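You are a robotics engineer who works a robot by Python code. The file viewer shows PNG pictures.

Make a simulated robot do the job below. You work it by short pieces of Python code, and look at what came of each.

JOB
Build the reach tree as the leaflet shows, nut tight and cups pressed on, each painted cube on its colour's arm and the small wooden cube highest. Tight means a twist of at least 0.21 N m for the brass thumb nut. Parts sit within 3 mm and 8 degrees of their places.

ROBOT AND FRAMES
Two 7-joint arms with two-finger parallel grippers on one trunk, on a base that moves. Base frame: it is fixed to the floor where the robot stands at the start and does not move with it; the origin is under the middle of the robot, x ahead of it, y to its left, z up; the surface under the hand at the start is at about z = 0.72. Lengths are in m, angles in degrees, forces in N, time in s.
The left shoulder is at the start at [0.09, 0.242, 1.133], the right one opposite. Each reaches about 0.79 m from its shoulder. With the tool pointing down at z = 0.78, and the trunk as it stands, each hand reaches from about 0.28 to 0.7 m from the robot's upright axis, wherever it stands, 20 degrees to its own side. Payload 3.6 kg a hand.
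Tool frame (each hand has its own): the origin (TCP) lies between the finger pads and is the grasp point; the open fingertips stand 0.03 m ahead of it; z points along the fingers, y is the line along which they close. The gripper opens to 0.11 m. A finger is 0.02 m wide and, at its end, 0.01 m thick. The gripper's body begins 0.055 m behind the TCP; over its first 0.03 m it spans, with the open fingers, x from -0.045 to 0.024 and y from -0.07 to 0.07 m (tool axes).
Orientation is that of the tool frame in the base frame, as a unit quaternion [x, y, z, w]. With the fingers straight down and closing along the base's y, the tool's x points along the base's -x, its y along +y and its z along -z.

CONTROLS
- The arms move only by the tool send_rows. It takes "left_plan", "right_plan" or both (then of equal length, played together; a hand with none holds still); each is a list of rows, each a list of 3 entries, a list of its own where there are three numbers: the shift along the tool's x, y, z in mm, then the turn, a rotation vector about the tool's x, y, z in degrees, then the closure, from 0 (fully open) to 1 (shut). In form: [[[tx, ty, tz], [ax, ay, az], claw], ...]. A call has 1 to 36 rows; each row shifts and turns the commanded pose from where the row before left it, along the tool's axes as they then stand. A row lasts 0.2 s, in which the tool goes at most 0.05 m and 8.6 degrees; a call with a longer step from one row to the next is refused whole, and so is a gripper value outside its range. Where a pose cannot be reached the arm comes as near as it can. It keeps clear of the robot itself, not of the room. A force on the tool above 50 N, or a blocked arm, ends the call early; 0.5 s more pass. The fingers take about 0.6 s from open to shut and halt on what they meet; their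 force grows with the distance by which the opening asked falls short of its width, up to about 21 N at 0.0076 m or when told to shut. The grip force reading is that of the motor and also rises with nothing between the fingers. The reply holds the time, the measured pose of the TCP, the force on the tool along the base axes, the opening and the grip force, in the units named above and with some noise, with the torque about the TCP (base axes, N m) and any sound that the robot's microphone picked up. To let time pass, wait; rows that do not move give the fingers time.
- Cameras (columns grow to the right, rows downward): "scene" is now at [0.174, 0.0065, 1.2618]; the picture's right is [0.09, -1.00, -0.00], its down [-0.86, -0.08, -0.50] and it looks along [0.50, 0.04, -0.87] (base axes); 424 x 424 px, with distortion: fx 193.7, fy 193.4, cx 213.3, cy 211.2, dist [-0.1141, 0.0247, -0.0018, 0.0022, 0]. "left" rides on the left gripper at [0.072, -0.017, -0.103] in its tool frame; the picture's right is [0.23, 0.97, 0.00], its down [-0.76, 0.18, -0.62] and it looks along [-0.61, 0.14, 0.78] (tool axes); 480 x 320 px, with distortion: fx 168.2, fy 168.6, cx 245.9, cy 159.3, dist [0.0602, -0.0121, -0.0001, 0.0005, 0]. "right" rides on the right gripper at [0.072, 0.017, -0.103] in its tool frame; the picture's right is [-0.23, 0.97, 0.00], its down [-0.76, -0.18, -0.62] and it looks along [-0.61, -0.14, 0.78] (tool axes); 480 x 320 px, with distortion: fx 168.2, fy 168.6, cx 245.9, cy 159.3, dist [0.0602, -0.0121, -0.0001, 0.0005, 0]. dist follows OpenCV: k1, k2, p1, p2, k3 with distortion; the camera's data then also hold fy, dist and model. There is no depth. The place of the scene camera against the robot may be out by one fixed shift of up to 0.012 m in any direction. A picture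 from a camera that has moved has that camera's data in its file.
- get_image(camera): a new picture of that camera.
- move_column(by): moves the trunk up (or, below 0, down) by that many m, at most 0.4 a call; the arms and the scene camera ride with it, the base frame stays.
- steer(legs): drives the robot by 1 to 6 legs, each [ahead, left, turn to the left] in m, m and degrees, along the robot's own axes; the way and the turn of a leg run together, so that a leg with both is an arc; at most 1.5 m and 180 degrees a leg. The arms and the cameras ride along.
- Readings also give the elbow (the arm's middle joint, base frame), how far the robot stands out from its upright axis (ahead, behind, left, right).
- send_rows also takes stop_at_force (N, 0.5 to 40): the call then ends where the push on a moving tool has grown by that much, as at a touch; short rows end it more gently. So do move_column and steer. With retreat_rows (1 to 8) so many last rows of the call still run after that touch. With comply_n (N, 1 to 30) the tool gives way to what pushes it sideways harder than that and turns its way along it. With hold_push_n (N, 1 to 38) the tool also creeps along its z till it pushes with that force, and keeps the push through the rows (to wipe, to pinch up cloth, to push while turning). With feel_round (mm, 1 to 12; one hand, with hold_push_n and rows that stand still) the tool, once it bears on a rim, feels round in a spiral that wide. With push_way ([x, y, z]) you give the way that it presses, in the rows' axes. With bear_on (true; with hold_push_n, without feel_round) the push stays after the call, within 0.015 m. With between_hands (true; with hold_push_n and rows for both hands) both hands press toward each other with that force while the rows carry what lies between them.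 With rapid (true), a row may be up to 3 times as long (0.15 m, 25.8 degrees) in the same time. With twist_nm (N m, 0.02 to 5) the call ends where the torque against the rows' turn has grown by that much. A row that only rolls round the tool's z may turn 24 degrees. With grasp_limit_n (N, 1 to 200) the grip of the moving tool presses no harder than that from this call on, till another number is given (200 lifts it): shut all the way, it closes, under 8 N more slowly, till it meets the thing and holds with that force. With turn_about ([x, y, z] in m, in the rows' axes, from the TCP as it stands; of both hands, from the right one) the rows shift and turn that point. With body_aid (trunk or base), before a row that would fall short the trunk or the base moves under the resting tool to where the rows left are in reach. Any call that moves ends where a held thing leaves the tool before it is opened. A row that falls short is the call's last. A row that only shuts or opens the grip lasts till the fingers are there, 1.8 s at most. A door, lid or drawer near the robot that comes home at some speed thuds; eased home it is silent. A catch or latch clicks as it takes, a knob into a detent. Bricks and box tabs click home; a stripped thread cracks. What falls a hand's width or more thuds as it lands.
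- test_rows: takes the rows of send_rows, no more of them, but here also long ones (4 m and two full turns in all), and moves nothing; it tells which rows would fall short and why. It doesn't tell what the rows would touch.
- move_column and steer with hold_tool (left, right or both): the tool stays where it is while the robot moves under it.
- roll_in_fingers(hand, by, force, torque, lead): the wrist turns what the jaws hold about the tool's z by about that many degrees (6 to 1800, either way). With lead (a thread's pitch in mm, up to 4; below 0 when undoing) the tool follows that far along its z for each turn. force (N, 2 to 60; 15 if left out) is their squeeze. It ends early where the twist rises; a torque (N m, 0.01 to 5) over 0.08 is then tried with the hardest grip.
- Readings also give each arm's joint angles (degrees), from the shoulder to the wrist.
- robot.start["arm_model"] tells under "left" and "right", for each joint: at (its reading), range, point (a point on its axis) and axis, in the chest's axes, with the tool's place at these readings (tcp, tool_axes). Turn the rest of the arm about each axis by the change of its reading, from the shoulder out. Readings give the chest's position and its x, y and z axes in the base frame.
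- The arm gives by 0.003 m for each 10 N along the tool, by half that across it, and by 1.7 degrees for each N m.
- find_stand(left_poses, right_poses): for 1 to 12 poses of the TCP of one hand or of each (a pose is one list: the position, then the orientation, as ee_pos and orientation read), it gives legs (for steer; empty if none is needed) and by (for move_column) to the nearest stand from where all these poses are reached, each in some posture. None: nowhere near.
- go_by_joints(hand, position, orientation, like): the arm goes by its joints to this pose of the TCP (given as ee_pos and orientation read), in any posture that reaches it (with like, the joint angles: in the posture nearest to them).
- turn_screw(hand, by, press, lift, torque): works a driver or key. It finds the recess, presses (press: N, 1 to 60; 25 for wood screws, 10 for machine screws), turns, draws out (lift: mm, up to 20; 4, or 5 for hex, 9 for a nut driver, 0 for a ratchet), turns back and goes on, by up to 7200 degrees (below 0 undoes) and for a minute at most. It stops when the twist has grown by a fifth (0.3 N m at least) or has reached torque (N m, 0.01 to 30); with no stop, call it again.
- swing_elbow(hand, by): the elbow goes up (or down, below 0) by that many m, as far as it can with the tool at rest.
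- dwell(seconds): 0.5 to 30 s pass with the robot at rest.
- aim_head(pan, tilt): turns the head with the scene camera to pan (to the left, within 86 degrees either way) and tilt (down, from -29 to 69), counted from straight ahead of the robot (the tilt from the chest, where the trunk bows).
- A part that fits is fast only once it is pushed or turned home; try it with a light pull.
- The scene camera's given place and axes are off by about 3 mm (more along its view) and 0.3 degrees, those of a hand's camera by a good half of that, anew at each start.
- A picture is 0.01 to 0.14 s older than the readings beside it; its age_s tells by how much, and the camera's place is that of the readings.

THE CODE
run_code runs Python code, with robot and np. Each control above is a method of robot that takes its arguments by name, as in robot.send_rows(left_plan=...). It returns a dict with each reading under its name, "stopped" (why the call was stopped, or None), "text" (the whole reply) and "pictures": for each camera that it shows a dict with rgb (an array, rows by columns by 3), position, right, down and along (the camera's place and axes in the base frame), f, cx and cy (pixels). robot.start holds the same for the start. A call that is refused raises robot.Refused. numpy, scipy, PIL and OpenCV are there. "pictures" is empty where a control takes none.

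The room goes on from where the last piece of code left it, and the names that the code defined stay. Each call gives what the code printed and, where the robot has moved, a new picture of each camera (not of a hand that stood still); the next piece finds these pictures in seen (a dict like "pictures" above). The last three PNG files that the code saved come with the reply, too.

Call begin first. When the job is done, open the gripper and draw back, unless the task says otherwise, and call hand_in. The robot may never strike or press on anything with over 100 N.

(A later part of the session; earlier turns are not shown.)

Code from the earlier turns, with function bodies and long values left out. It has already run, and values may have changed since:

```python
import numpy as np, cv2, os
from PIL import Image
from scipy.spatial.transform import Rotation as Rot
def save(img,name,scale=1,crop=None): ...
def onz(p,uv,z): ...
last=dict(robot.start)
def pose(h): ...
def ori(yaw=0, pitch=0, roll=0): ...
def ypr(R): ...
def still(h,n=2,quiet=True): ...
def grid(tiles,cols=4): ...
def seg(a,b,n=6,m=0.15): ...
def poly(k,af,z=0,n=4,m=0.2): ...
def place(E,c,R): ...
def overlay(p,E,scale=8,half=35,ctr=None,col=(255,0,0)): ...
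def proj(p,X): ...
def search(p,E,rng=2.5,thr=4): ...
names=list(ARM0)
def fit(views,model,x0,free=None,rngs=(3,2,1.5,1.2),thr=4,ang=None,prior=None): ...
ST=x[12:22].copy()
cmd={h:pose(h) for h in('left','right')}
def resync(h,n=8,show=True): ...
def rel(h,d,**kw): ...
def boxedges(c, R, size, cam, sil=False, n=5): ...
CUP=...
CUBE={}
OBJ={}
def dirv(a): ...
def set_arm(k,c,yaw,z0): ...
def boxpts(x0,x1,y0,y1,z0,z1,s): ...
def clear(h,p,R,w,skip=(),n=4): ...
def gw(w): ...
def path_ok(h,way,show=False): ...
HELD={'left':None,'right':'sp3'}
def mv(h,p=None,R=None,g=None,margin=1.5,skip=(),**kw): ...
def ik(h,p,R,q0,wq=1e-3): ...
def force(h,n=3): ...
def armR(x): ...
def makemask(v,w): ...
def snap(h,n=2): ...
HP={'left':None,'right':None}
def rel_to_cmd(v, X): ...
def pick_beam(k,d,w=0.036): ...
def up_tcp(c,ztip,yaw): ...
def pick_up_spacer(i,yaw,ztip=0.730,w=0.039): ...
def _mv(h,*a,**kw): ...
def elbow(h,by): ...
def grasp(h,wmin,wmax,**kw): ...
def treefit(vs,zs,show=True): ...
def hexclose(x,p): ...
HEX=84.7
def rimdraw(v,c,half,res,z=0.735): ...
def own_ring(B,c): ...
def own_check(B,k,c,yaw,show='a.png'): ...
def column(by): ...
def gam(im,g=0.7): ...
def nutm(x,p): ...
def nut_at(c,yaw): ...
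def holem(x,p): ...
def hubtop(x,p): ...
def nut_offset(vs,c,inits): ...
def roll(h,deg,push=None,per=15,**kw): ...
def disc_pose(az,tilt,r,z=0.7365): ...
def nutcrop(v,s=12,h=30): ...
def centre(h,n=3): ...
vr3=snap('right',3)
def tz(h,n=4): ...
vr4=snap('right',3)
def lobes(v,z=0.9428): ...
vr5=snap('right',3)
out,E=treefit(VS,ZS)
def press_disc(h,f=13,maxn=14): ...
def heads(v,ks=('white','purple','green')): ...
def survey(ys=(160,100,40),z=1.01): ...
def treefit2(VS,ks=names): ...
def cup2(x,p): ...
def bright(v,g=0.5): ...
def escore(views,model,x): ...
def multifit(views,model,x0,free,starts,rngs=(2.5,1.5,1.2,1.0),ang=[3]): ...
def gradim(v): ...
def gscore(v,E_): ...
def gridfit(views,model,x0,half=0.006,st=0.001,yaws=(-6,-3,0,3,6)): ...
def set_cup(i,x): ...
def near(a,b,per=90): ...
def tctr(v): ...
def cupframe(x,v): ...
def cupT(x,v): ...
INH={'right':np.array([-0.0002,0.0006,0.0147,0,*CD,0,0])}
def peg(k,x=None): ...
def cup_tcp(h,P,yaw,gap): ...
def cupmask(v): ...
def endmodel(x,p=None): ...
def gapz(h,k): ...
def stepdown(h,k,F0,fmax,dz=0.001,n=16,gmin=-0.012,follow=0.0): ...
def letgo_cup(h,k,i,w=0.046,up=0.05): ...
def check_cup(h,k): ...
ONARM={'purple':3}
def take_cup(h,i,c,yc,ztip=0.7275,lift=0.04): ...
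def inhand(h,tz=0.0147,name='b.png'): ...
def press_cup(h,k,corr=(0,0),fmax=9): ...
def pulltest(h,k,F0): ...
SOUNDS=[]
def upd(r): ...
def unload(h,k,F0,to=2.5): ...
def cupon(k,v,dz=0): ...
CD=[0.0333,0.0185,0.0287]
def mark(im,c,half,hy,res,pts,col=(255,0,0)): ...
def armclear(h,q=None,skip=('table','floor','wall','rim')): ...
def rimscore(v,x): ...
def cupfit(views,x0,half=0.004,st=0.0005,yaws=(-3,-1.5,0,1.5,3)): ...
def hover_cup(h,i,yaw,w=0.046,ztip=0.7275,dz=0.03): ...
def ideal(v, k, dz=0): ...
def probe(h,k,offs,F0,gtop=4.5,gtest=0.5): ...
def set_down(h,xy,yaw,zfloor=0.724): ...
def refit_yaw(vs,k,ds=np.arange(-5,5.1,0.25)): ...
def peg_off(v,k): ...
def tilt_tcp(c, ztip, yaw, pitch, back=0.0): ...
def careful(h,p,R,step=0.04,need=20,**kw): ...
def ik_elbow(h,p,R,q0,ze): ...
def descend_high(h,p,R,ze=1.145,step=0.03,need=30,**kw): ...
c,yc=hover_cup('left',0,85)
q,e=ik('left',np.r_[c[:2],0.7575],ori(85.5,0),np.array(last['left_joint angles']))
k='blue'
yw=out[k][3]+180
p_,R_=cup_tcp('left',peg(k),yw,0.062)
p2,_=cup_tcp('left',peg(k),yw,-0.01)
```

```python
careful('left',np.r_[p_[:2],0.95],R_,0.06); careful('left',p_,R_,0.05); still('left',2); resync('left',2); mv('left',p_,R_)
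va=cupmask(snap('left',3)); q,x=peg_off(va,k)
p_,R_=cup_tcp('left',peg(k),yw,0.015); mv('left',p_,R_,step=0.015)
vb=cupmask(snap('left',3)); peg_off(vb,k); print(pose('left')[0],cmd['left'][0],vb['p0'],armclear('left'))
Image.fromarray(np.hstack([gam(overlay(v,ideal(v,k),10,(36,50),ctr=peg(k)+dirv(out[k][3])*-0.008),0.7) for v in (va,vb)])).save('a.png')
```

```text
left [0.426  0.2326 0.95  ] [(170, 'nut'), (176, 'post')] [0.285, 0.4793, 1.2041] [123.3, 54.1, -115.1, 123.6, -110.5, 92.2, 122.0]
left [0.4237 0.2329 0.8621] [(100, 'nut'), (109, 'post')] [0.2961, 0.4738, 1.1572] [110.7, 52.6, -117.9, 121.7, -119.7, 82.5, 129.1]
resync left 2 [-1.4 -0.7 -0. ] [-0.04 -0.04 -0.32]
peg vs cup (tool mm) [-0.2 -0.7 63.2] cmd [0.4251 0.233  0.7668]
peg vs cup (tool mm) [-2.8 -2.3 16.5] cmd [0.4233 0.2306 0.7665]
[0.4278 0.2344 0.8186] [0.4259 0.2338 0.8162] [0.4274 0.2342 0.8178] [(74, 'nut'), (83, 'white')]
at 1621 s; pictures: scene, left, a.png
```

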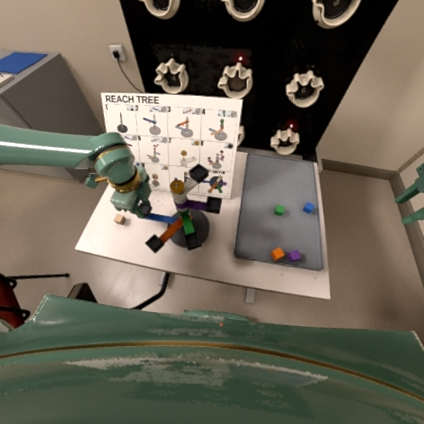

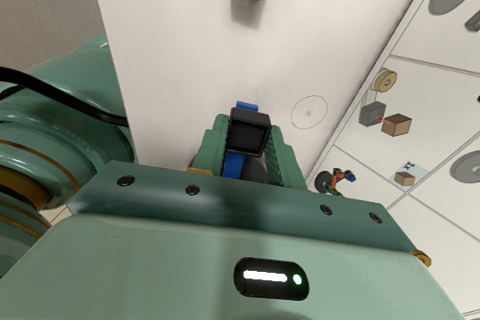

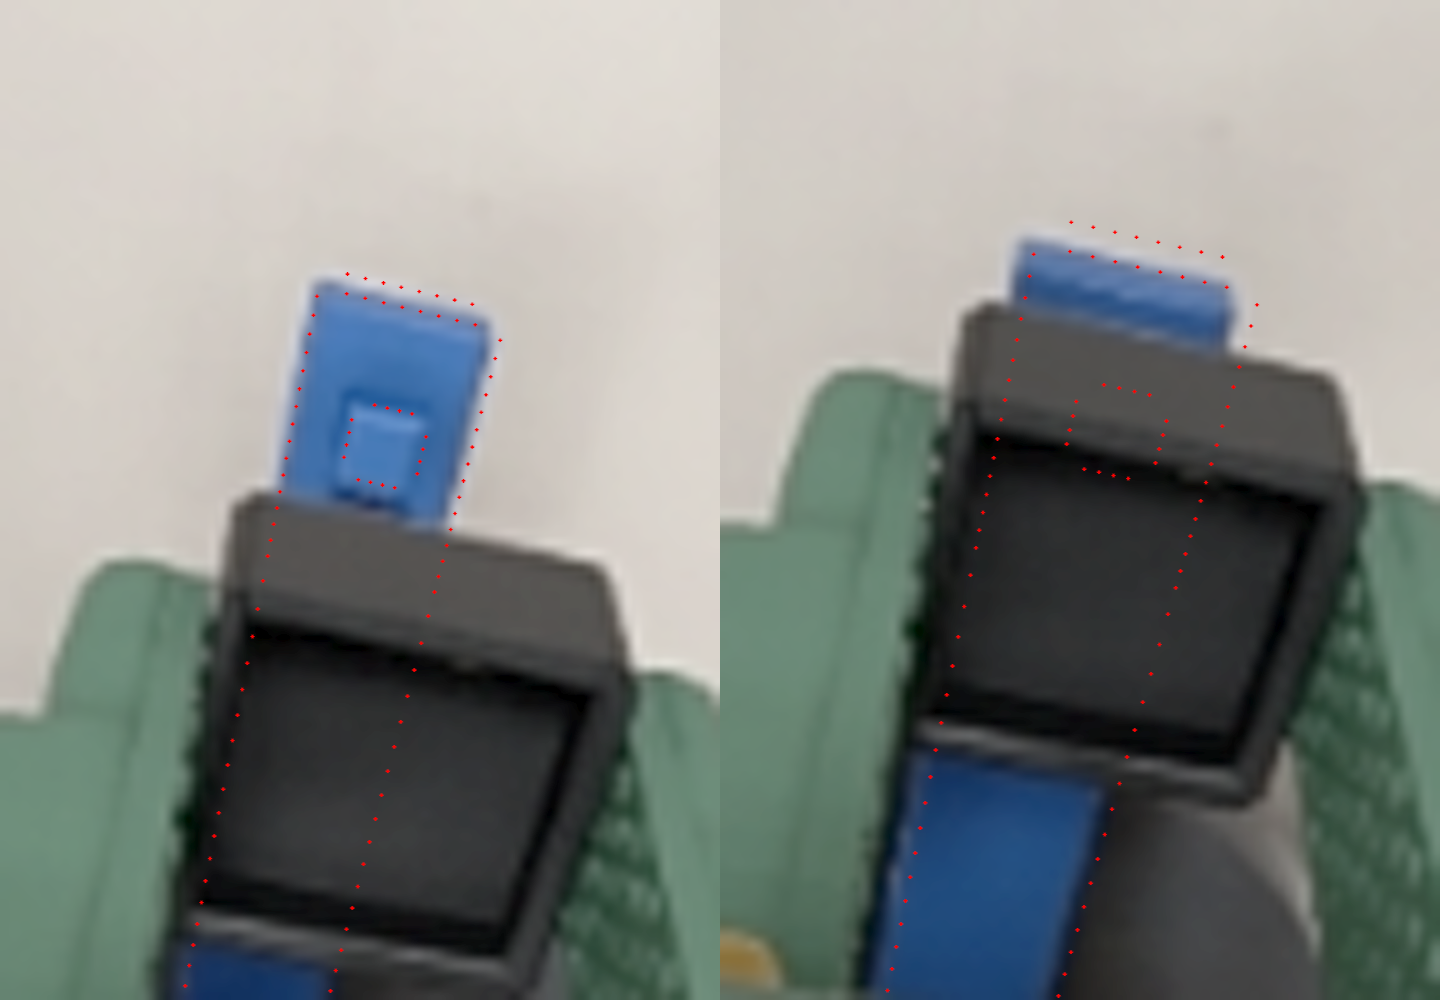

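```python
rel('left',cmd['left'][1].apply([-0.0024,-0.0021,0])+[0,0,-0.006],margin=-10)
vb=cupmask(snap('left',3)); q,x=peg_off(vb,k); print(pose('left')[0],cmd['left'][0],vb['p0'])
Image.fromarray(gam(overlay(vb,ideal(vb,k),10,(36,50),ctr=peg(k)+dirv(out[k][3])*-0.008),0.7)).save('a.png')
```

```text
peg vs cup (tool mm) [-0.6 -0.1  9.7] cmd [0.4233 0.2304 0.7674]
[0.4262 0.2331 0.8116] [0.4235 0.2316 0.8102] [0.4253 0.2324 0.8109]
at 1622 s; pictures: scene, left, a.png
```

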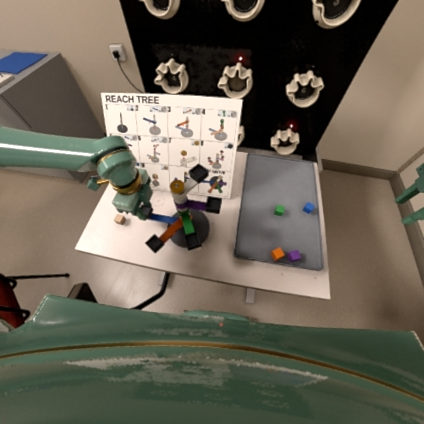

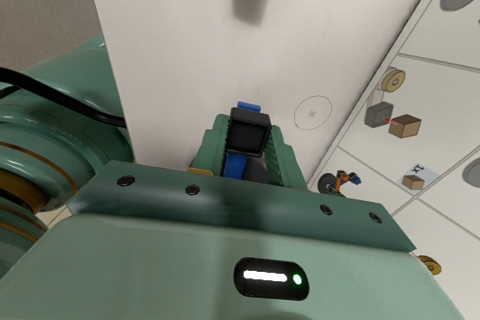

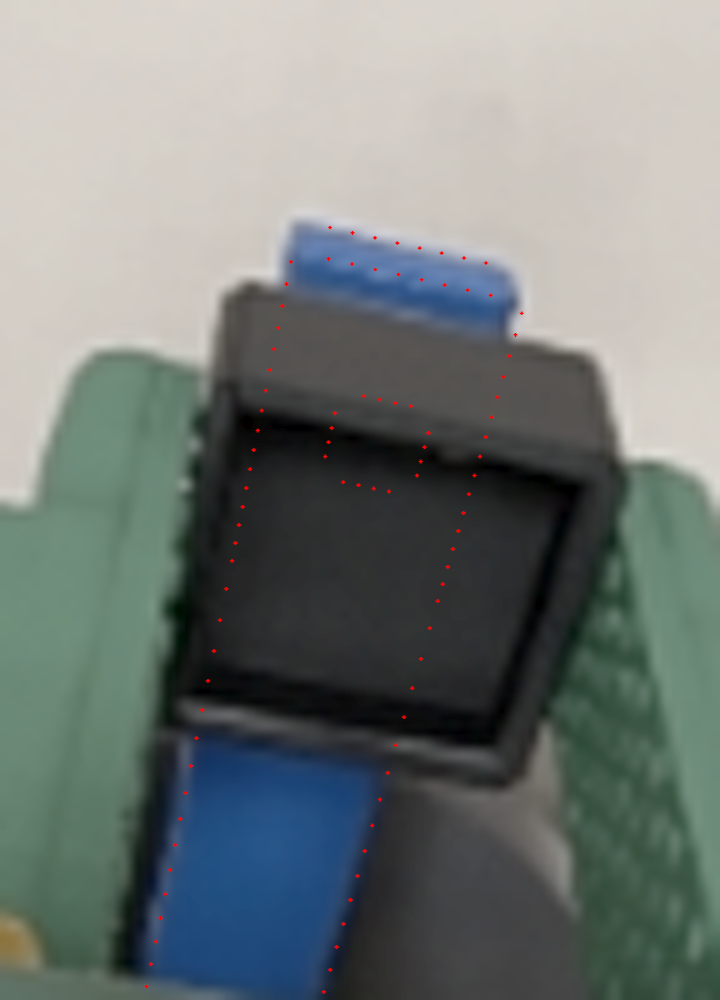

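```python
F0,T0=force('left',6); print(F0)
ok=probe('left',k,[(0,0),(0.9,0),(-0.9,0),(0,-1.0),(0,1.0),(0.9,1.0),(0.9,-1.0),(-0.9,-1),(-0.9,1)],F0,gtop=3.5,gtest=-1.5)
if ok: print(stepdown('left',k,F0,5,dz=0.0008,follow=0.00015,gmin=-0.0095))
```

```text
[ 0.4  0.  -0.9]
left t 1625.3 p [0.4256 0.2334 0.8047] yaw/tilt [-95.8  -0.1   0.1] F [-0.5, 1.9, 8.7] T [0.14, 0.03, 0.01] w 0.0332 gf 20.8 stop None
   err [2.1 1.8 5. ] [ 0.1 -0.1  0.1]
(0, 0) [ 2.5 -1.7  8.8] [0.4258 0.2338 0.8042]
(0.9, 0) [ 0.2 -1.9 -0. ] [0.4261 0.2327 0.7989]
-2.3 0.7985 [ 0.5 -1.6  1. ] [0.01 0.   0.01] 0.0332 []
-3.1 0.7996 [-0.2 -2.   1.1] [0.02 0.09 0.  ] 0.0332 []
-3.9 0.7992 [ 0.5 -1.7  1.5] [-0.01  0.01  0.  ] 0.0332 []
  **  1633.9 heard: snap
   >> heard: snap
-4.7 0.7991 [ 1.4 -0.9  4.8] [0.03 0.1  0.02] 0.0329 ['heard: snap']
-5.5 0.7991 [ 1.3 -0.6  5.4] [-0.02  0.12 -0.03] 0.0329 []
['heard: snap']
at 1636 s; pictures: scene, left
```

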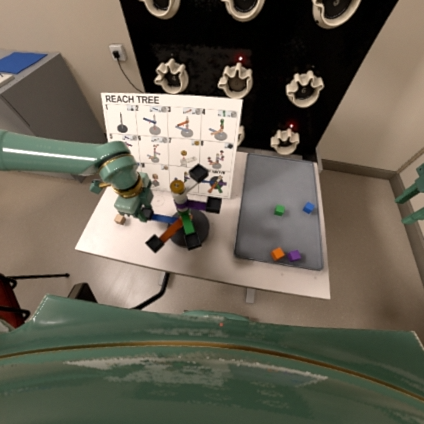

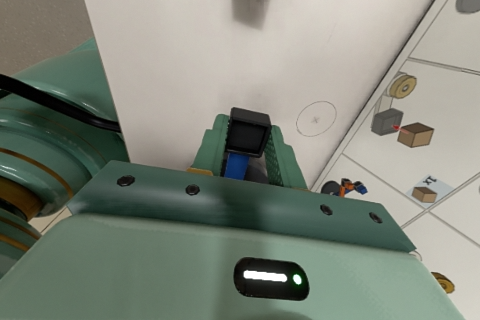

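```python
stepdown('left',k,F0,7,dz=0.0008,n=1); unload('left',k,F0)
letgo_cup('left',k,0); ONARM[k]=0; v=check_cup('left',k); print(SOUNDS[-3:])
careful('left',[0.42,0.30,0.93],cmd['left'][1],0.06); mv('left',g=0.0)
vw=snap('left',3); save(gam(vw['rgb']),'l.png',2)
```

```text
left t 1636.2 p [0.4244 0.2341 0.7991] yaw/tilt [-95.8   0.1   0.1] F [-1.6, 1.7, 6.0] T [0.0, 0.13, -0.01] w 0.0329 gf 20.4 stop None
   err [1.6 1.1 4.2] [-0.1 -0.1  0.1]
-6.3 0.7991 [ 2.1 -2.   7.3] [ 0.02  0.14 -0.01] 0.0329 []
-6.3 [-0.7  2.   7.3] | -5.2 [-1.5  0.5  4.7] | -4.8 [-1.6  0.5  4.9] | -4.2 [1.6 0.5 2.9] | -3.8 [2.8 1.1 2.8] | -3.4 [ 2.2  0.8 -0.8] | 
cup-peg [-1.2 -0.8] yaw 0.3 0.19 0.98
[(1460.1, 'heard: snap'), (1535.4, 'heard: snap'), (1633.9, 'heard: snap')]
left [0.4209 0.3004 0.9297] [(195, 'nut'), (204, 'post')] [0.2357, 0.5164, 1.1794] [124.3, 65.9, -119.4, 123.6, -114.6, 93.1, 111.2]
at 1649 s; pictures: scene, left, a.png, l.png
```

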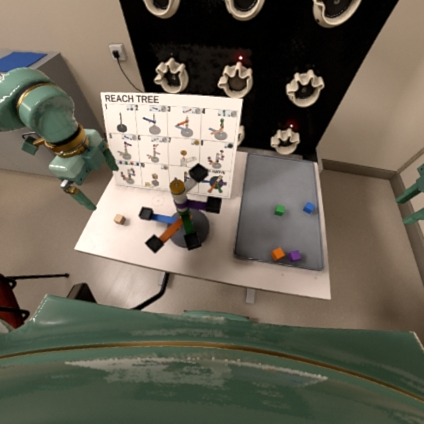

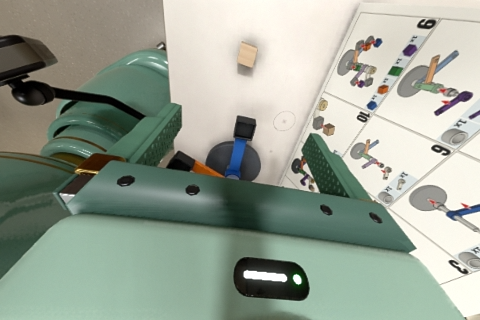

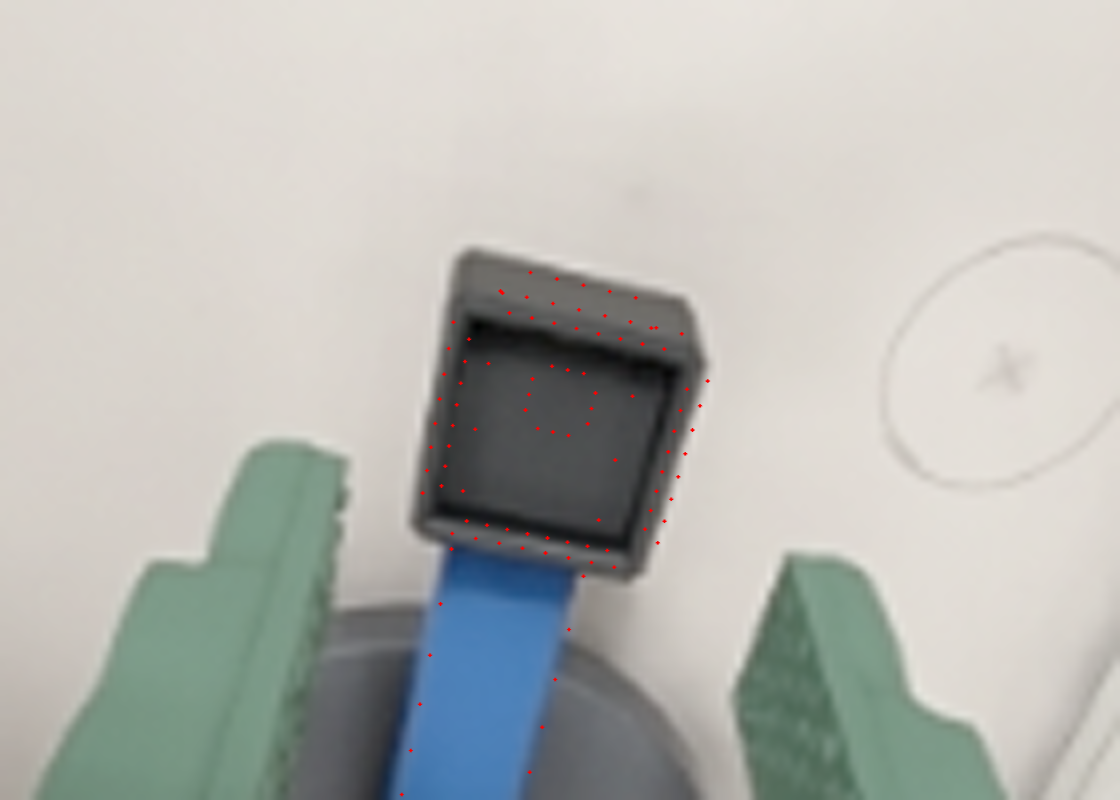

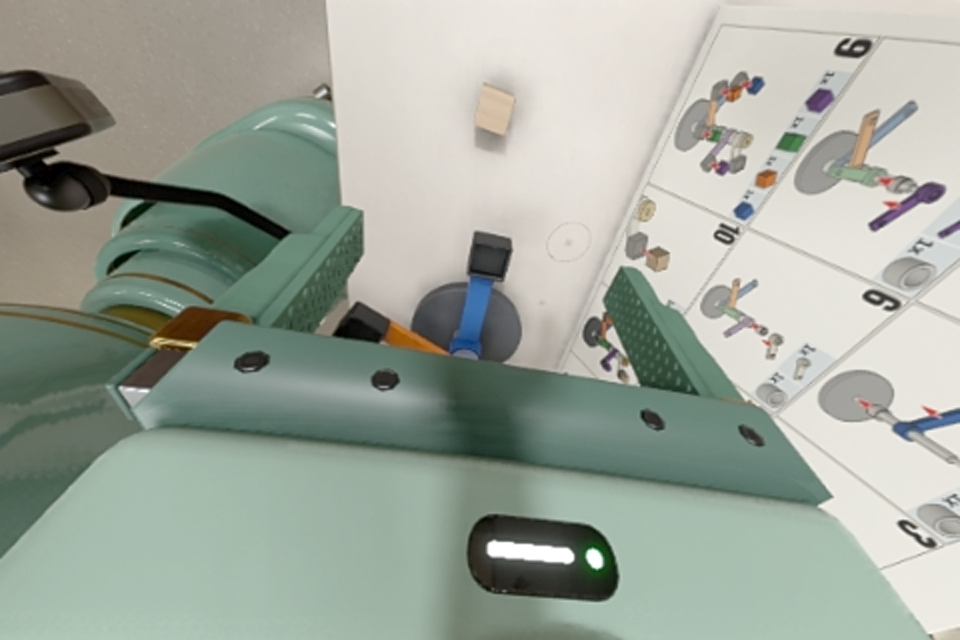

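```python
mv('left',[0.41,0.42,0.98],ori(230,0))
mv('right',[0.42,-0.2,1.03],ori(85,0),g=0.0)
def survey(ys=(30,90,150,210),z=1.025):
    VS=[]
    for y in ys:
        mv('right',np.r_[ST[:2]+dirv(y)[:2]*0.015,z],ori(y,0),g=0.0,quiet=True); still('right',1); resync('right',2,False); VS.append(bright(snap('right',3),0.7))
    return VS
def armcup(x,p):
    Ln,hw,zb=x[6:9]
    E_=np.vstack([seg([0.026,s*hw,-zb],[Ln-0.018,s*hw,-zb],12,0.03) for s in(-1,1)]); c=x[:3]+armR(x)@np.array([Ln,0,-zb+0.0185])
    return np.vstack([place(E_,x[:3],armR(x)),boxedges(c,armR(x),(0.0333,0.0333,0.0185),p['position'],True,6)])
def treefit3(VS,model=armcup):
    for k_ in names:
        ds=np.arange(-5,5.01,0.2); sc=[]
        for d in ds:
            x=out[k_].copy(); x[7]=0.011; x[3]+=d; sc.append(sum(gscore(v,model(x,v)) for v in VS))
        x=out[k_].copy(); x[7]=0.011; x[3]+=ds[int(np.argmax(sc))]
        x,e,g=fit(VS,model,x,[3],rngs=(1.5,1.2),ang=[3,4,5]); out[k_]=x; set_arm(k_,x[:2],x[3],x[2]-0.0205); P=peg(k_)
        OBJ[f'cup{ONARM[k_]}']=[('b',P[:2],x[3],0.017,0.017,P[2]-0.006,P[2]+0.0135)]
        off=x[3]-HEX-60*names.index(k_); print(k_,'yaw',round(x[3],2),'off',round(off,2),'=',round(np.radians(off)*x[6]*1000,1),'mm',round(e,2),round(g,2))
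VS=survey(); treefit3(VS)
Image.fromarray(grid([overlay(v,np.vstack([armcup(out[k_],v) for k_ in names]),3,(120,80),ctr=np.r_[ST[:2],0.88]) for v in VS],2)).save('a.png')
```

```text
right t 1654.8 p [0.4295 0.116  1.027 ] yaw/tilt [29.9 -0.4 -0. ] F [-0.6, -0.3, -0.4] T [0.01, 0.02, -0.01] w 0.1101 gf 0.0 stop None
   err [ 3.6 -0.3  2. ] [-0.2  0.3 -0.1]
blue yaw 83.97 off -0.73 = -1.6 mm 0.32 0.61
orange yaw 145.41 off 0.71 = 1.4 mm 0.32 0.55
green yaw 204.34 off -0.36 = -0.6 mm 0.33 0.47
purple yaw 264.61 off -0.09 = -0.1 mm 0.3 0.49
white yaw 322.94 off -1.76 = -2.0 mm 0.38 0.54
at 1666 s; pictures: scene, right, left, a.png
```

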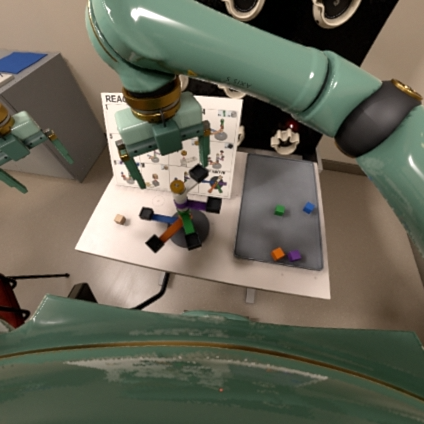

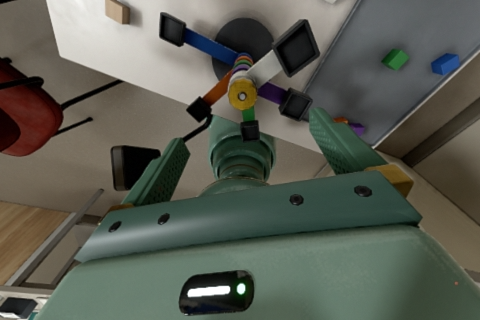

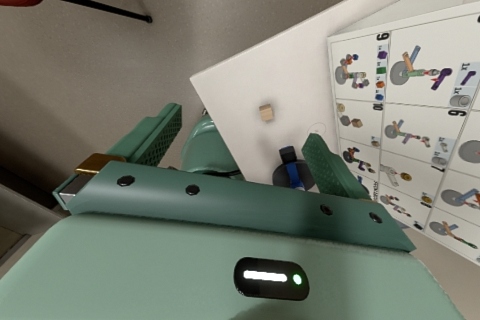

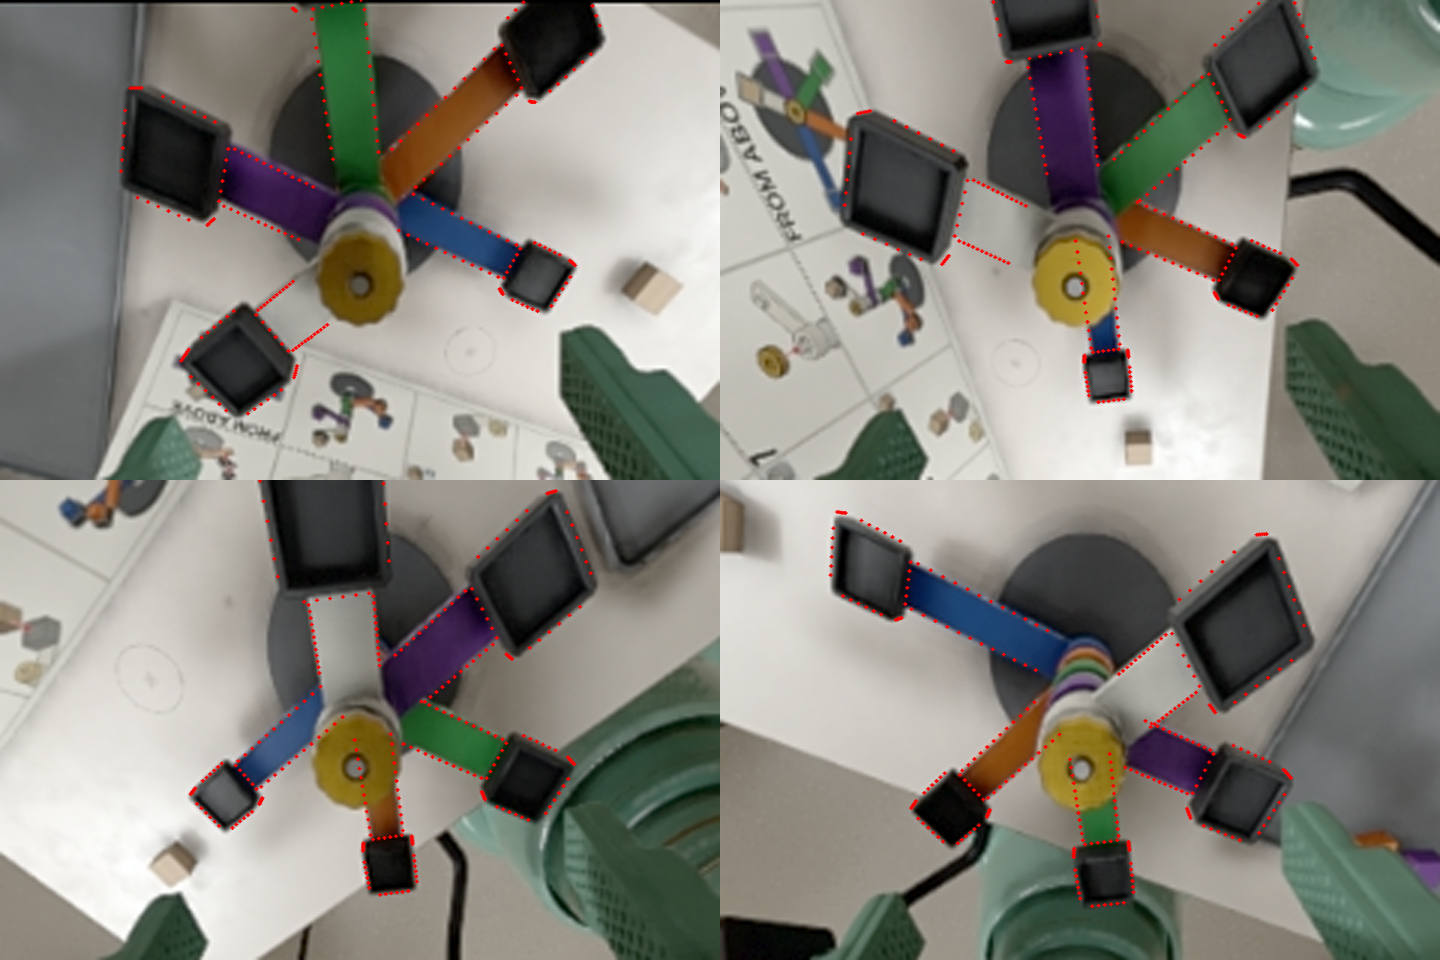

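```python
def nutphase(v,z=0.9428):
    # fit centre and lobe phase of the nut's top outline
    def model(x,p):
        a=np.radians(np.arange(0,360,3.0)); r=0.0156+x[4]*np.cos(12*(a-np.radians(x[3])))
        P=np.c_[r*np.cos(a),r*np.sin(a),0*a]; T=np.roll(P,-1,0)-np.roll(P,1,0); T/=np.linalg.norm(T,axis=1,keepdims=True)
        E_=place(np.c_[P,T],x[:3],0); d=p['position'][:2]-x[:2]; far=(P[:,:2]@d/np.linalg.norm(d))<0.004; E_[~far,2]+=50; return E_
    x=np.array([*ST[:2],z,0,0.0]); x,e,g=fit([v],model,x,[0,1],rngs=(3,2,1.5),ang=[3])
    E_=model(x,v); q,n,good,gm=search(v,E_,1.5,3); good&=E_[:,2]<10
    X=onz(v,q[good],z)[:,:2]-x[:2]; a=np.arctan2(X[:,1],X[:,0]); r=np.linalg.norm(X,axis=1)
    A=np.c_[np.ones_like(a),np.cos(a),np.sin(a),np.cos(12*a),np.sin(12*a)]; w=np.ones_like(a)
    for i in range(6):
        co=np.linalg.lstsq(A*w[:,None],r*w,rcond=None)[0]; w=1/np.sqrt(1+((A@co-r)/0.00015)**2)
    return round(np.degrees(np.arctan2(co[4],co[3]))/12%30,1),round(np.hypot(co[3],co[4])*1000,2),int(good.sum())
for n_,v in (('after roll',vr3),('slow test',vr4),('twist test',vr5))+tuple(('now',v) for v in VS): print(n_,nutphase(v))
```

```text
after roll (np.float64(13.1), np.float64(0.24), 69)
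slow test (np.float64(12.9), np.float64(0.27), 33)
twist test (np.float64(13.5), np.float64(0.41), 34)
now (np.float64(11.3), np.float64(0.37), 68)
now (np.float64(11.8), np.float64(0.32), 70)
now (np.float64(13.6), np.float64(0.35), 70)
now (np.float64(14.2), np.float64(0.17), 70)
at 1666 s; pictures: none, as the robot has not moved
```

```python
def set_cube(k,x): OBJ['cube_'+k]=[('b',np.array(x[:2]),x[3],x[4]/2,x[4]/2,x[2]-x[4],x[2])]
def cubem(x,p): return boxedges(x[:3],x[3],(x[4],x[4],x[4]),p['position'],False,8)
GRIPD=0.009
def hover_cube(h,k,yaw,w=0.04,dz=0.03,zt=0.748,half=0.005):
    x=CUBE[k].copy(); x[2]=zt; y=near(x[3],yaw); p,R=up_tcp(x,zt-GRIPD,y)
    print('yaw',round(y,1),clear(h,p,R,w,(),3))
    mv(h,p+[0,0,dz],R,g=gw(w),quiet=True); still(h,2); resync(h,3)
    v=snap(h,3); x1,s=gridfit([v],cubem,x,half,0.0005,(-6,-4,-2,0,2,4,6)); x1,e,g=fit([v],cubem,x1,[0,1,3],rngs=(1.5,1,1),ang=[3]); x2,e2,g2=fit([v],cubem,x1,[0,1,3,4],rngs=(1,1),ang=[3])
    c=rel_to_cmd(v,x1); print(np.round(x1,4),round(e,2),round(g,2),'size',round(x2[4],4),'cmd frame',np.round(c,4)); CUBE[k]=x1; set_cube(k,x1)
    Image.fromarray(gam(overlay(v,cubem(x1,v),8,(60,45),ctr=x1[:3]))).save('a.png')
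    return c,x1[3]
for k_ in CUBE: CUBE[k_][4]=0.024; CUBE[k_][2]=0.748
CUBE['purple'][:2]=[0.346,-0.206]; CUBE['orange'][:2]=[0.346,-0.157]
mv('right',[0.40,-0.12,1.02],ori(140,0),g=gw(0.04)); mv('right',[0.36,-0.2,0.86],ori(106,0))
c,yc=hover_cube('right','purple',106)
```

```text
right t 1669.6 p [ 0.3575 -0.1957  0.8577] yaw/tilt [105.7   0.2  -0. ] F [-0.3, -0.1, -0.4] T [-0.01, 0.03, 0.01] w 0.04 gf 0.1 stop None
   err [-2.5  4.3 -2.3] [ 0.2  0.  -0.3]
yaw 105.6 [(4.0, 'fing', 'rim'), (7.5, 'fing', 'cube_purple'), (15.2, 'fing', 'floor')]
resync right 3 [-2.1  3.  -0.6] [ 0.2  -0.27 -0.34]
[ 0.3466 -0.2045  0.748  12.3428  0.024 ] 0.35 0.71 size 0.0242 cmd frame [ 0.346  -0.2036  0.7471]
at 1672 s; pictures: scene, right, a.png
```

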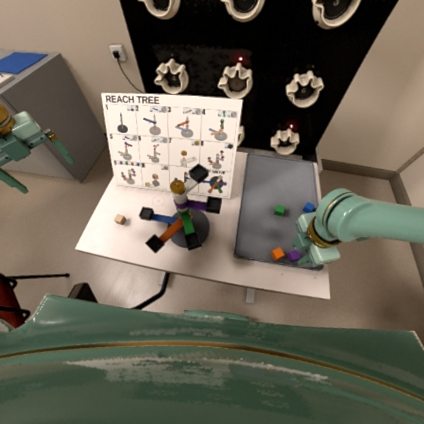

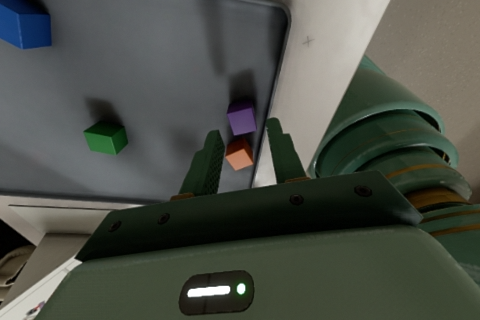

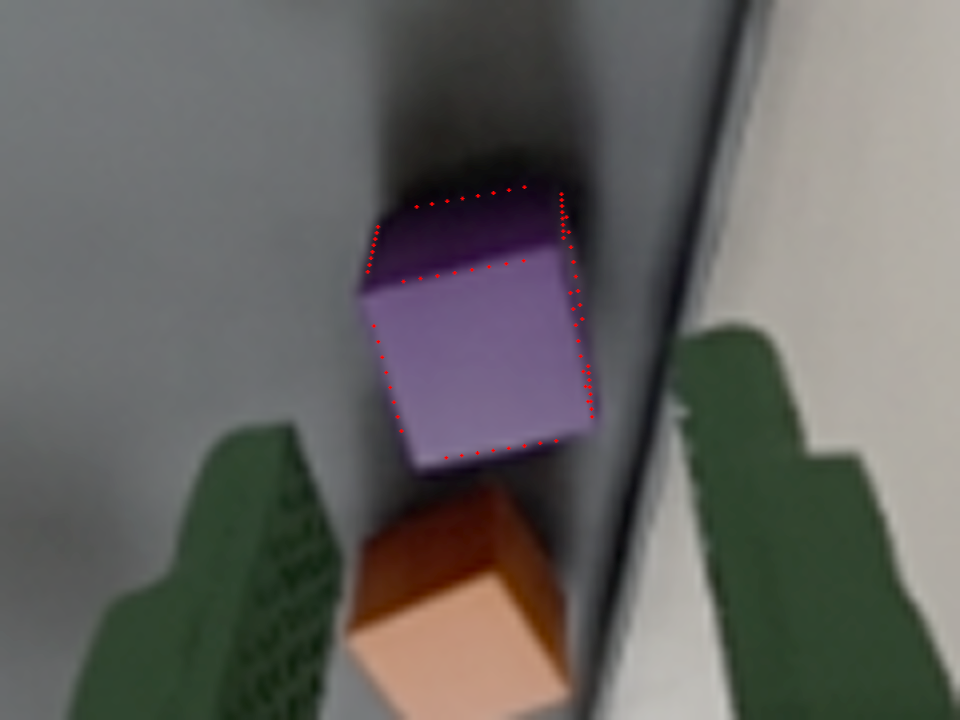

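```python
def cubeT(x,v):
    Rt=v['R0']*Rot.from_euler('z',x[3],degrees=True)*Rot.from_euler('x',180,degrees=True); c=v['p0']+v['R0'].apply(x[:3])
    return boxedges(c,Rt,(x[4],x[4],x[4]),v['position'],False,8)
def take_cube(h,k,c,yc,zt=0.748,lift=0.04,wr=(0.021,0.027)):
    y=near(yc,ypr(cmd[h][1])[0]); p,R=up_tcp(c,zt-GRIPD,y)
    mv(h,np.r_[p[:2],cmd[h][0][2]],R); r=mv(h,p,R,step=0.006,stop_at_force=4)
    if r['stopped']: raise RuntimeError('touched')
    grasp(h,*wr,grasp_limit_n=200); print(force(h,3))
    HELD[h]='cube_'+k; HP[h]=boxpts(-0.0125,0.0125,-0.0125,0.0125,0.021,0.046,0.004)
    rel(h,[0,0,lift],margin=-10,step=0.02); print(last[h+'_gripper_width'])
def inhand_cube(h,s=0.0245,name='b.png'):
    vh=snap(h,4); vh['mask']=None; best=[]
    for dx in np.arange(-0.003,0.0031,0.0005):
        for dy in (-0.0005,0,0.0005,0.001):
            for yw_ in (-3,-1.5,0,1.5,3):
                x=np.array([dx,dy,0.03-GRIPD,yw_,s]); best.append((gscore(vh,cubeT(x,vh)),x))
    x=max(best,key=lambda t:t[0])[1]; x,e,g=fit([vh],cubeT,x,[0,1,3],rngs=(1,1),ang=[3]); xf,e2,_=fit([vh],cubeT,x,[0,1,3,4],rngs=(1,1),ang=[3])
    print('in hand',np.round(x[:3]*1000,1),round(x[3],1),round(e,2),round(g,2),'free size',round(xf[4]*1000,1),round(e2,2))
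    INH[h]=np.array([x[0],x[1],x[2],x[3],s,s,s,0,0]); Image.fromarray(gam(overlay(vh,cubeT(x,vh),12,(32,34),ctr=vh['p0']+vh['R0'].apply([0,0,0.03])))).save(name)
take_cube('right','purple',c+[0.0007,0,0],14.8); inhand_cube('right')
```

```text
right t 1674.9 p [ 0.3477 -0.2064  0.7676] yaw/tilt [105.    0.1   0.1] F [-0.4, -0.1, 0.9] T [0.01, -0.01, 0.01] w 0.0241 gf 21.6 stop None
   err [ 1.  -2.8 -1.4] [0.1 0.1 0.2]
(array([-0.3, -0.3,  1.9]), array([0., 0., 0.]))
0.0241
in hand [-2.1 -0.7 21. ] 5.7 0.25 0.7 free size 24.3 0.22
at 1678 s; pictures: scene, right, b.png
```

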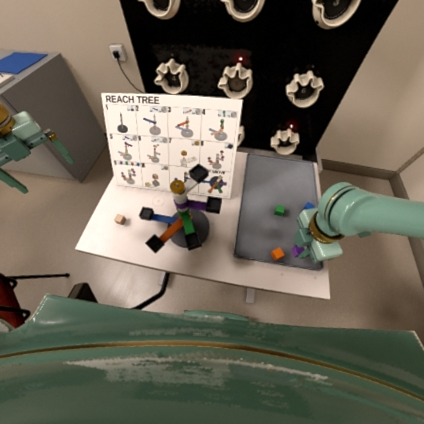

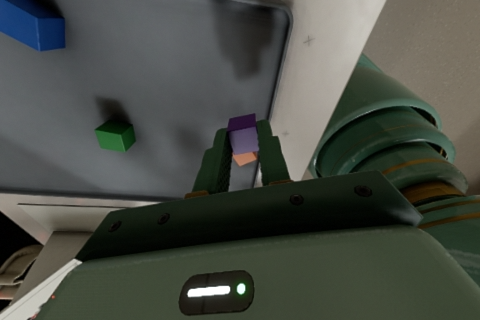

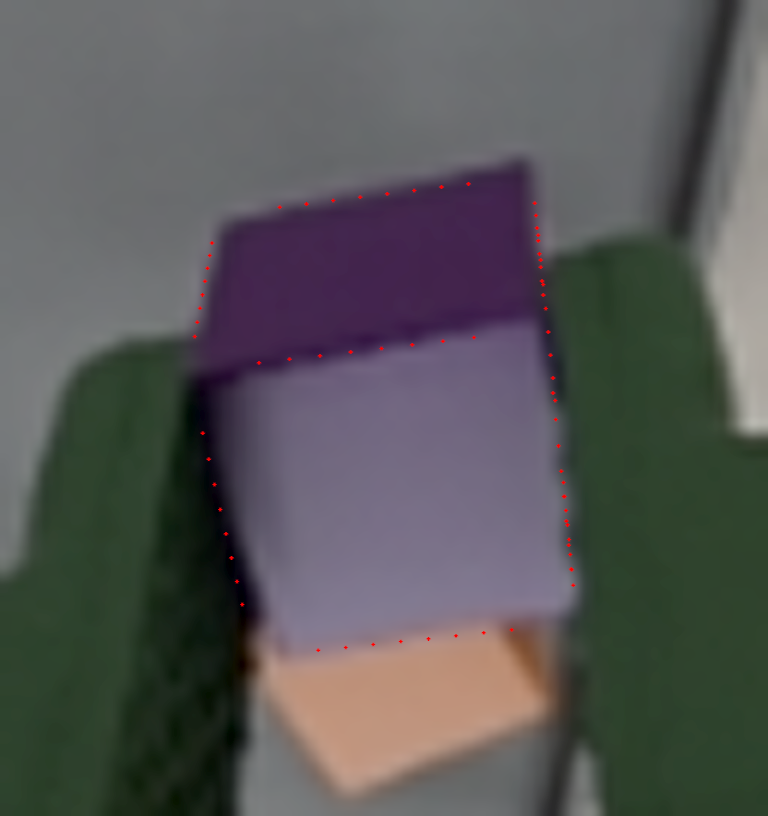

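```python
def cubeT2(x,v):
    s=x[4]/2; E_=np.vstack([seg([s,-s,0],[s,s,0],10,0.15),seg([-s,-s,0],[-s,s,0],10,0.15),seg([s,-s,2*s],[s,s,2*s],10,0.15)])
    return place(E_,v['p0']+v['R0'].apply(x[:3]),v['R0']*Rot.from_euler('z',x[3],degrees=True))
def inhand_cube(h,s=0.0242,name='b.png'):
    vh=snap(h,4); vh['mask']=None; best=[]; y0=0.0005 if h=='right' else 0.0
    for dx in np.arange(-0.004,0.0041,0.00025):
        for yw_ in (-3,-1.5,0,1.5,3):
            x=np.array([dx,y0,0.03-GRIPD,yw_,s]); best.append((gscore(vh,cubeT2(x,vh)),x))
    x=max(best,key=lambda t:t[0])[1]; x,e,g=fit([vh],cubeT2,x,[0,3],rngs=(1,1),ang=[3])
    print('in hand',np.round(x[:3]*1000,1),round(x[3],1),round(e,2),round(g,2))
    INH[h]=np.array([x[0],x[1],x[2],x[3],s,s,s,0,0]); Image.fromarray(gam(overlay(vh,cubeT(x,vh),12,(32,34),ctr=vh['p0']+vh['R0'].apply([0,0,0.03])))).save(name)
def rim(k): return peg(k)+[0,0,-0.0062+0.0185]
def cubemask(v):
    h=v['hand']; t=INH[h]; m=makemask(v,t[4]).astype(np.uint8); s=t[4]/2+0.0008
    uv=proj(v,v['p0']+v['R0'].apply(boxpts(t[0]-s,t[0]+s,t[1]-s,t[1]+s,t[2]-0.001,t[2]+t[5]+0.001,1))); cv2.fillConvexPoly(m,cv2.convexHull(np.round(uv).astype(np.int32)),0)
    v['mask']=m>0; return v
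def cupsil(x,p): return boxedges(x[:3],x[3],(x[4],x[4],x[5]),p['position'],False,10)
def cup_off(v,k):
    t=INH[v['hand']]; x0=np.r_[rim(k),out[k][3],CD]; Ln=out[k][6]
    beam=place(np.vstack([seg([0.026,s*0.011,-0.012],[Ln-0.018,s*0.011,-0.012],10,0.03) for s in(-1,1)]),out[k][:3],armR(out[k]))
    E0=np.vstack([cupsil(x0,v),place(poly(4,CD[2],0,8,0.2),x0[:3],x0[3]),beam]); best=[]
    for a in np.arange(-0.004,0.0041,0.00025):
        for b in np.arange(-0.004,0.0041,0.00025): best.append((gscore(v,E0+[a,b,0,0,0,0]),a,b))
    best.sort(reverse=True); _,a,b=np.mean(best[:3],0); C=x0[:3]+[a,b,0]
    q=v['R0'].inv().apply(C-v['p0'])-[t[0],t[1],t[2]+t[5]]; print('cup vs cube (tool mm)',np.round(q*1000,1),'shift',round(a*1000,1),round(b*1000,1))
    return q,E0+[a,b,0,0,0,0]
def over_cup(h,k,yw,gap):
    return cup_tcp(h,rim(k),yw,gap)
def look_cup(h,k):
    v=cubemask(bright(snap(h,3),0.6)); q,E_=cup_off(v,k); return q,overlay(v,E_,10,(36,50),ctr=rim(k))
inhand_cube('right')
k='purple'; yw=out[k][3]-180+INH['right'][3]-0.6
p_,R_=over_cup('right',k,yw,0.04)
mv('right',[0.38,-0.17,0.99]); mv('right',p_,R_); still('right',2); resync('right',3); mv('right',p_,R_)
q1,a=look_cup('right',k); rel('right',R_.apply([q1[0],q1[1],0])+[0,0,-0.03],step=0.015); q2,b=look_cup('right',k)
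Image.fromarray(np.hstack([a,b])).save('a.png')
```

```text
in hand [-2.1  0.5 21. ] -0.2 0.13 0.97
resync right 3 [ 1.2 -1.6 -0.9] [-0.02  0.05  0.07]
cup vs cube (tool mm) [ 0.2  1.8 40.6] shift -1.5 0.3
cup vs cube (tool mm) [ 0.2 -1.3 10.2] shift -0.6 0.4
at 1686 s; pictures: scene, right, b.png, a.png
```

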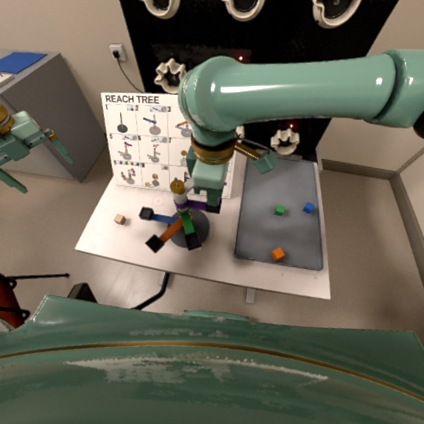

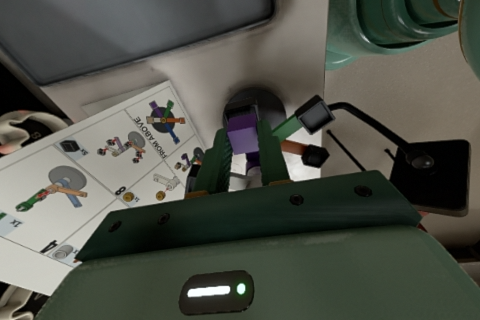

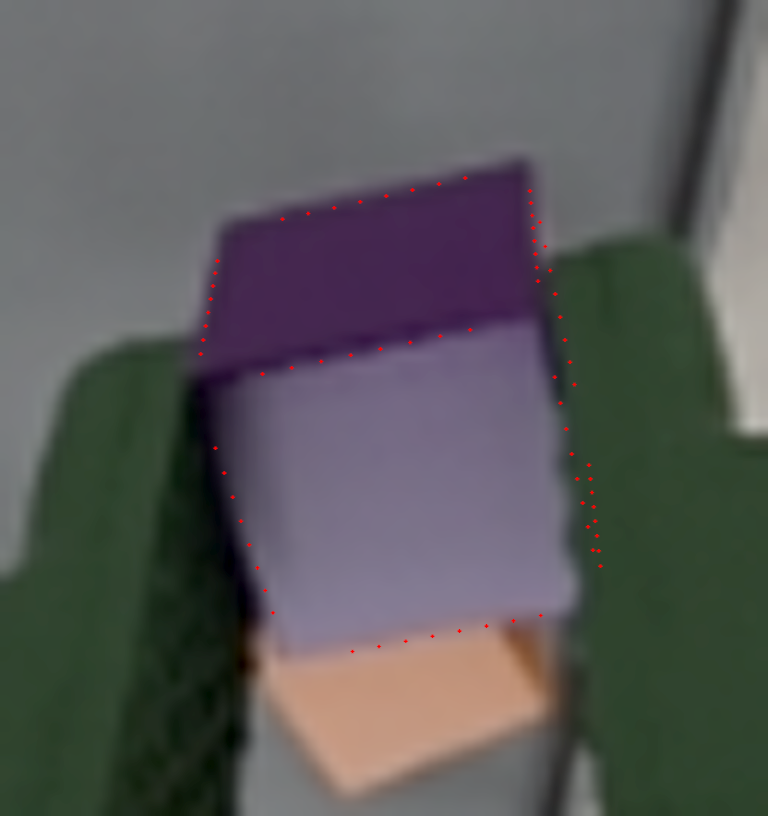

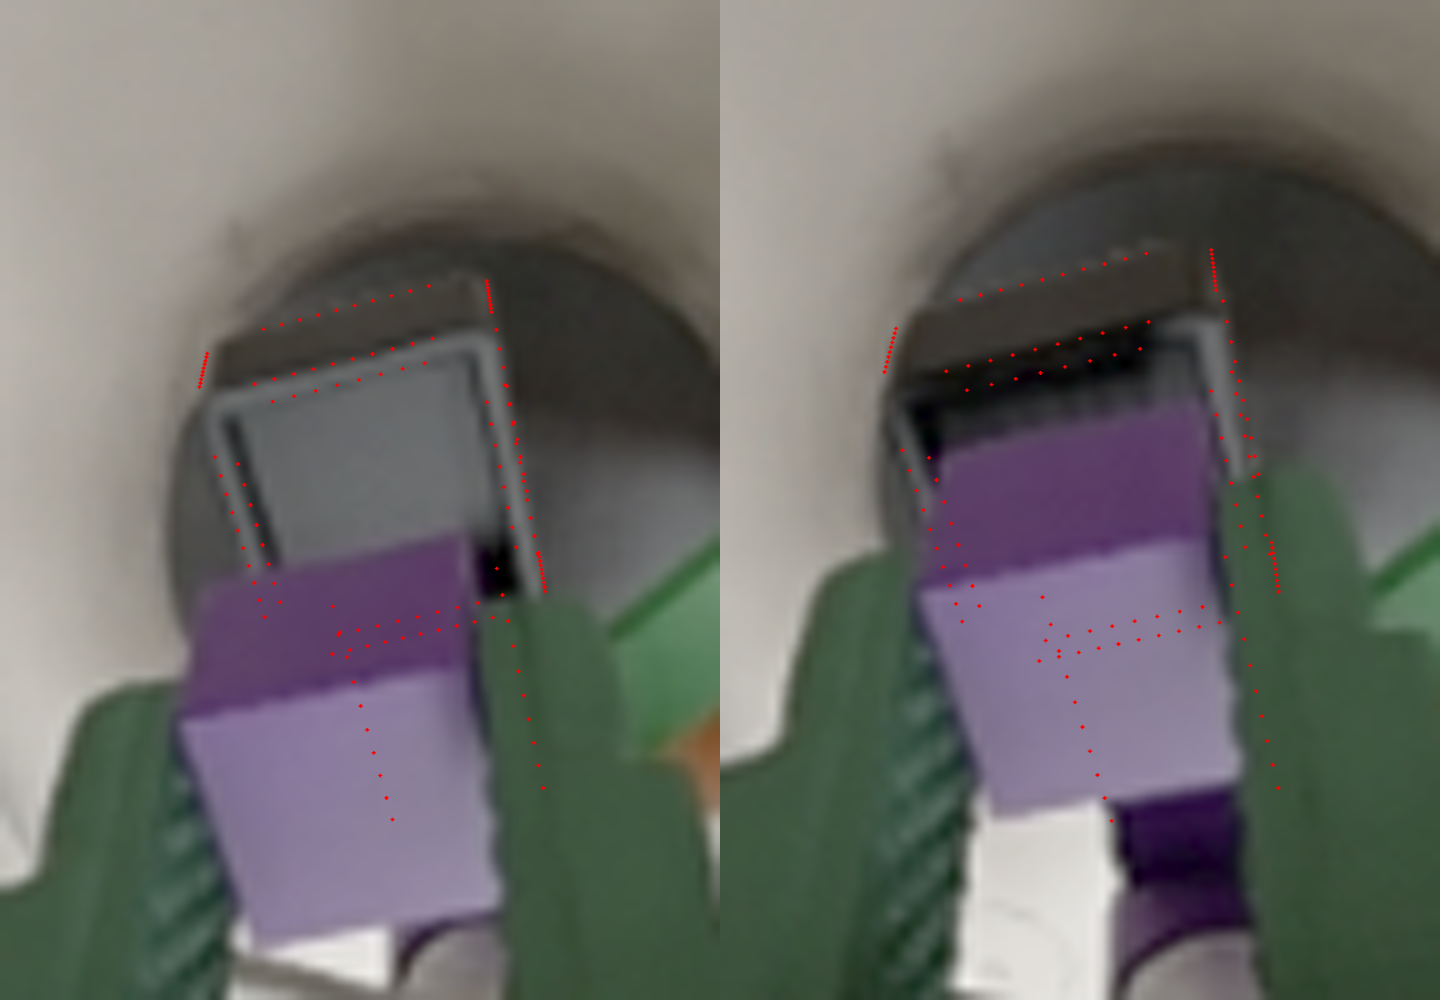

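```python
def cgap(h,k):
    t=INH[h]; return (cmd[h][0]+cmd[h][1].apply([t[0],t[1],t[2]+t[5]]))[2]-rim(k)[2]
def lower_cube(h,k,q):
    R=cmd[h][1]; rel(h,R.apply([q[0],q[1],0])+[0,0,0.003-q[2]],margin=-10,step=0.006,quiet=True)
    q,a=look_cup(h,k); rel(h,R.apply([q[0]*0.8,q[1]*0.8,0]),margin=-10,quiet=True); z0=cmd[h][0][2]-q[2]
    F0,_=force(h,5); rel(h,[0,0,-q[2]-0.005],margin=-20,step=0.003,stop_at_force=2.5)
    for i in range(12):
        F,T=force(h,3); d=F-F0; print(round((cmd[h][0][2]-z0)*1000,1),np.round(d,1),round(pose(h)[0][2],4),end=' | ')
        if d[2]>1.7 or cmd[h][0][2]-z0<-0.0145: break
        rel(h,[0,0,-0.001],margin=-20,quiet=True)
    print(); q,b=look_cup(h,k); Image.fromarray(np.hstack([a,b])).save('a.png')
lower_cube('right',k,q2)
```

```text
cup vs cube (tool mm) [-0.7 -0.5  3.2] shift -0.9 -0.1
-5.0 [ 1.2 -2.1 -0.1] 0.9352 | -6.0 [ 0.5 -1.4  0. ] 0.9343 | -7.0 [0.  0.2 0. ] 0.9336 | -8.0 [-0.5 -1.7  2. ] 0.9335 | 
cup vs cube (tool mm) [ 1.2  0.2 -7.3] shift -1.0 -0.8
at 1695 s; pictures: scene, right, a.png
```

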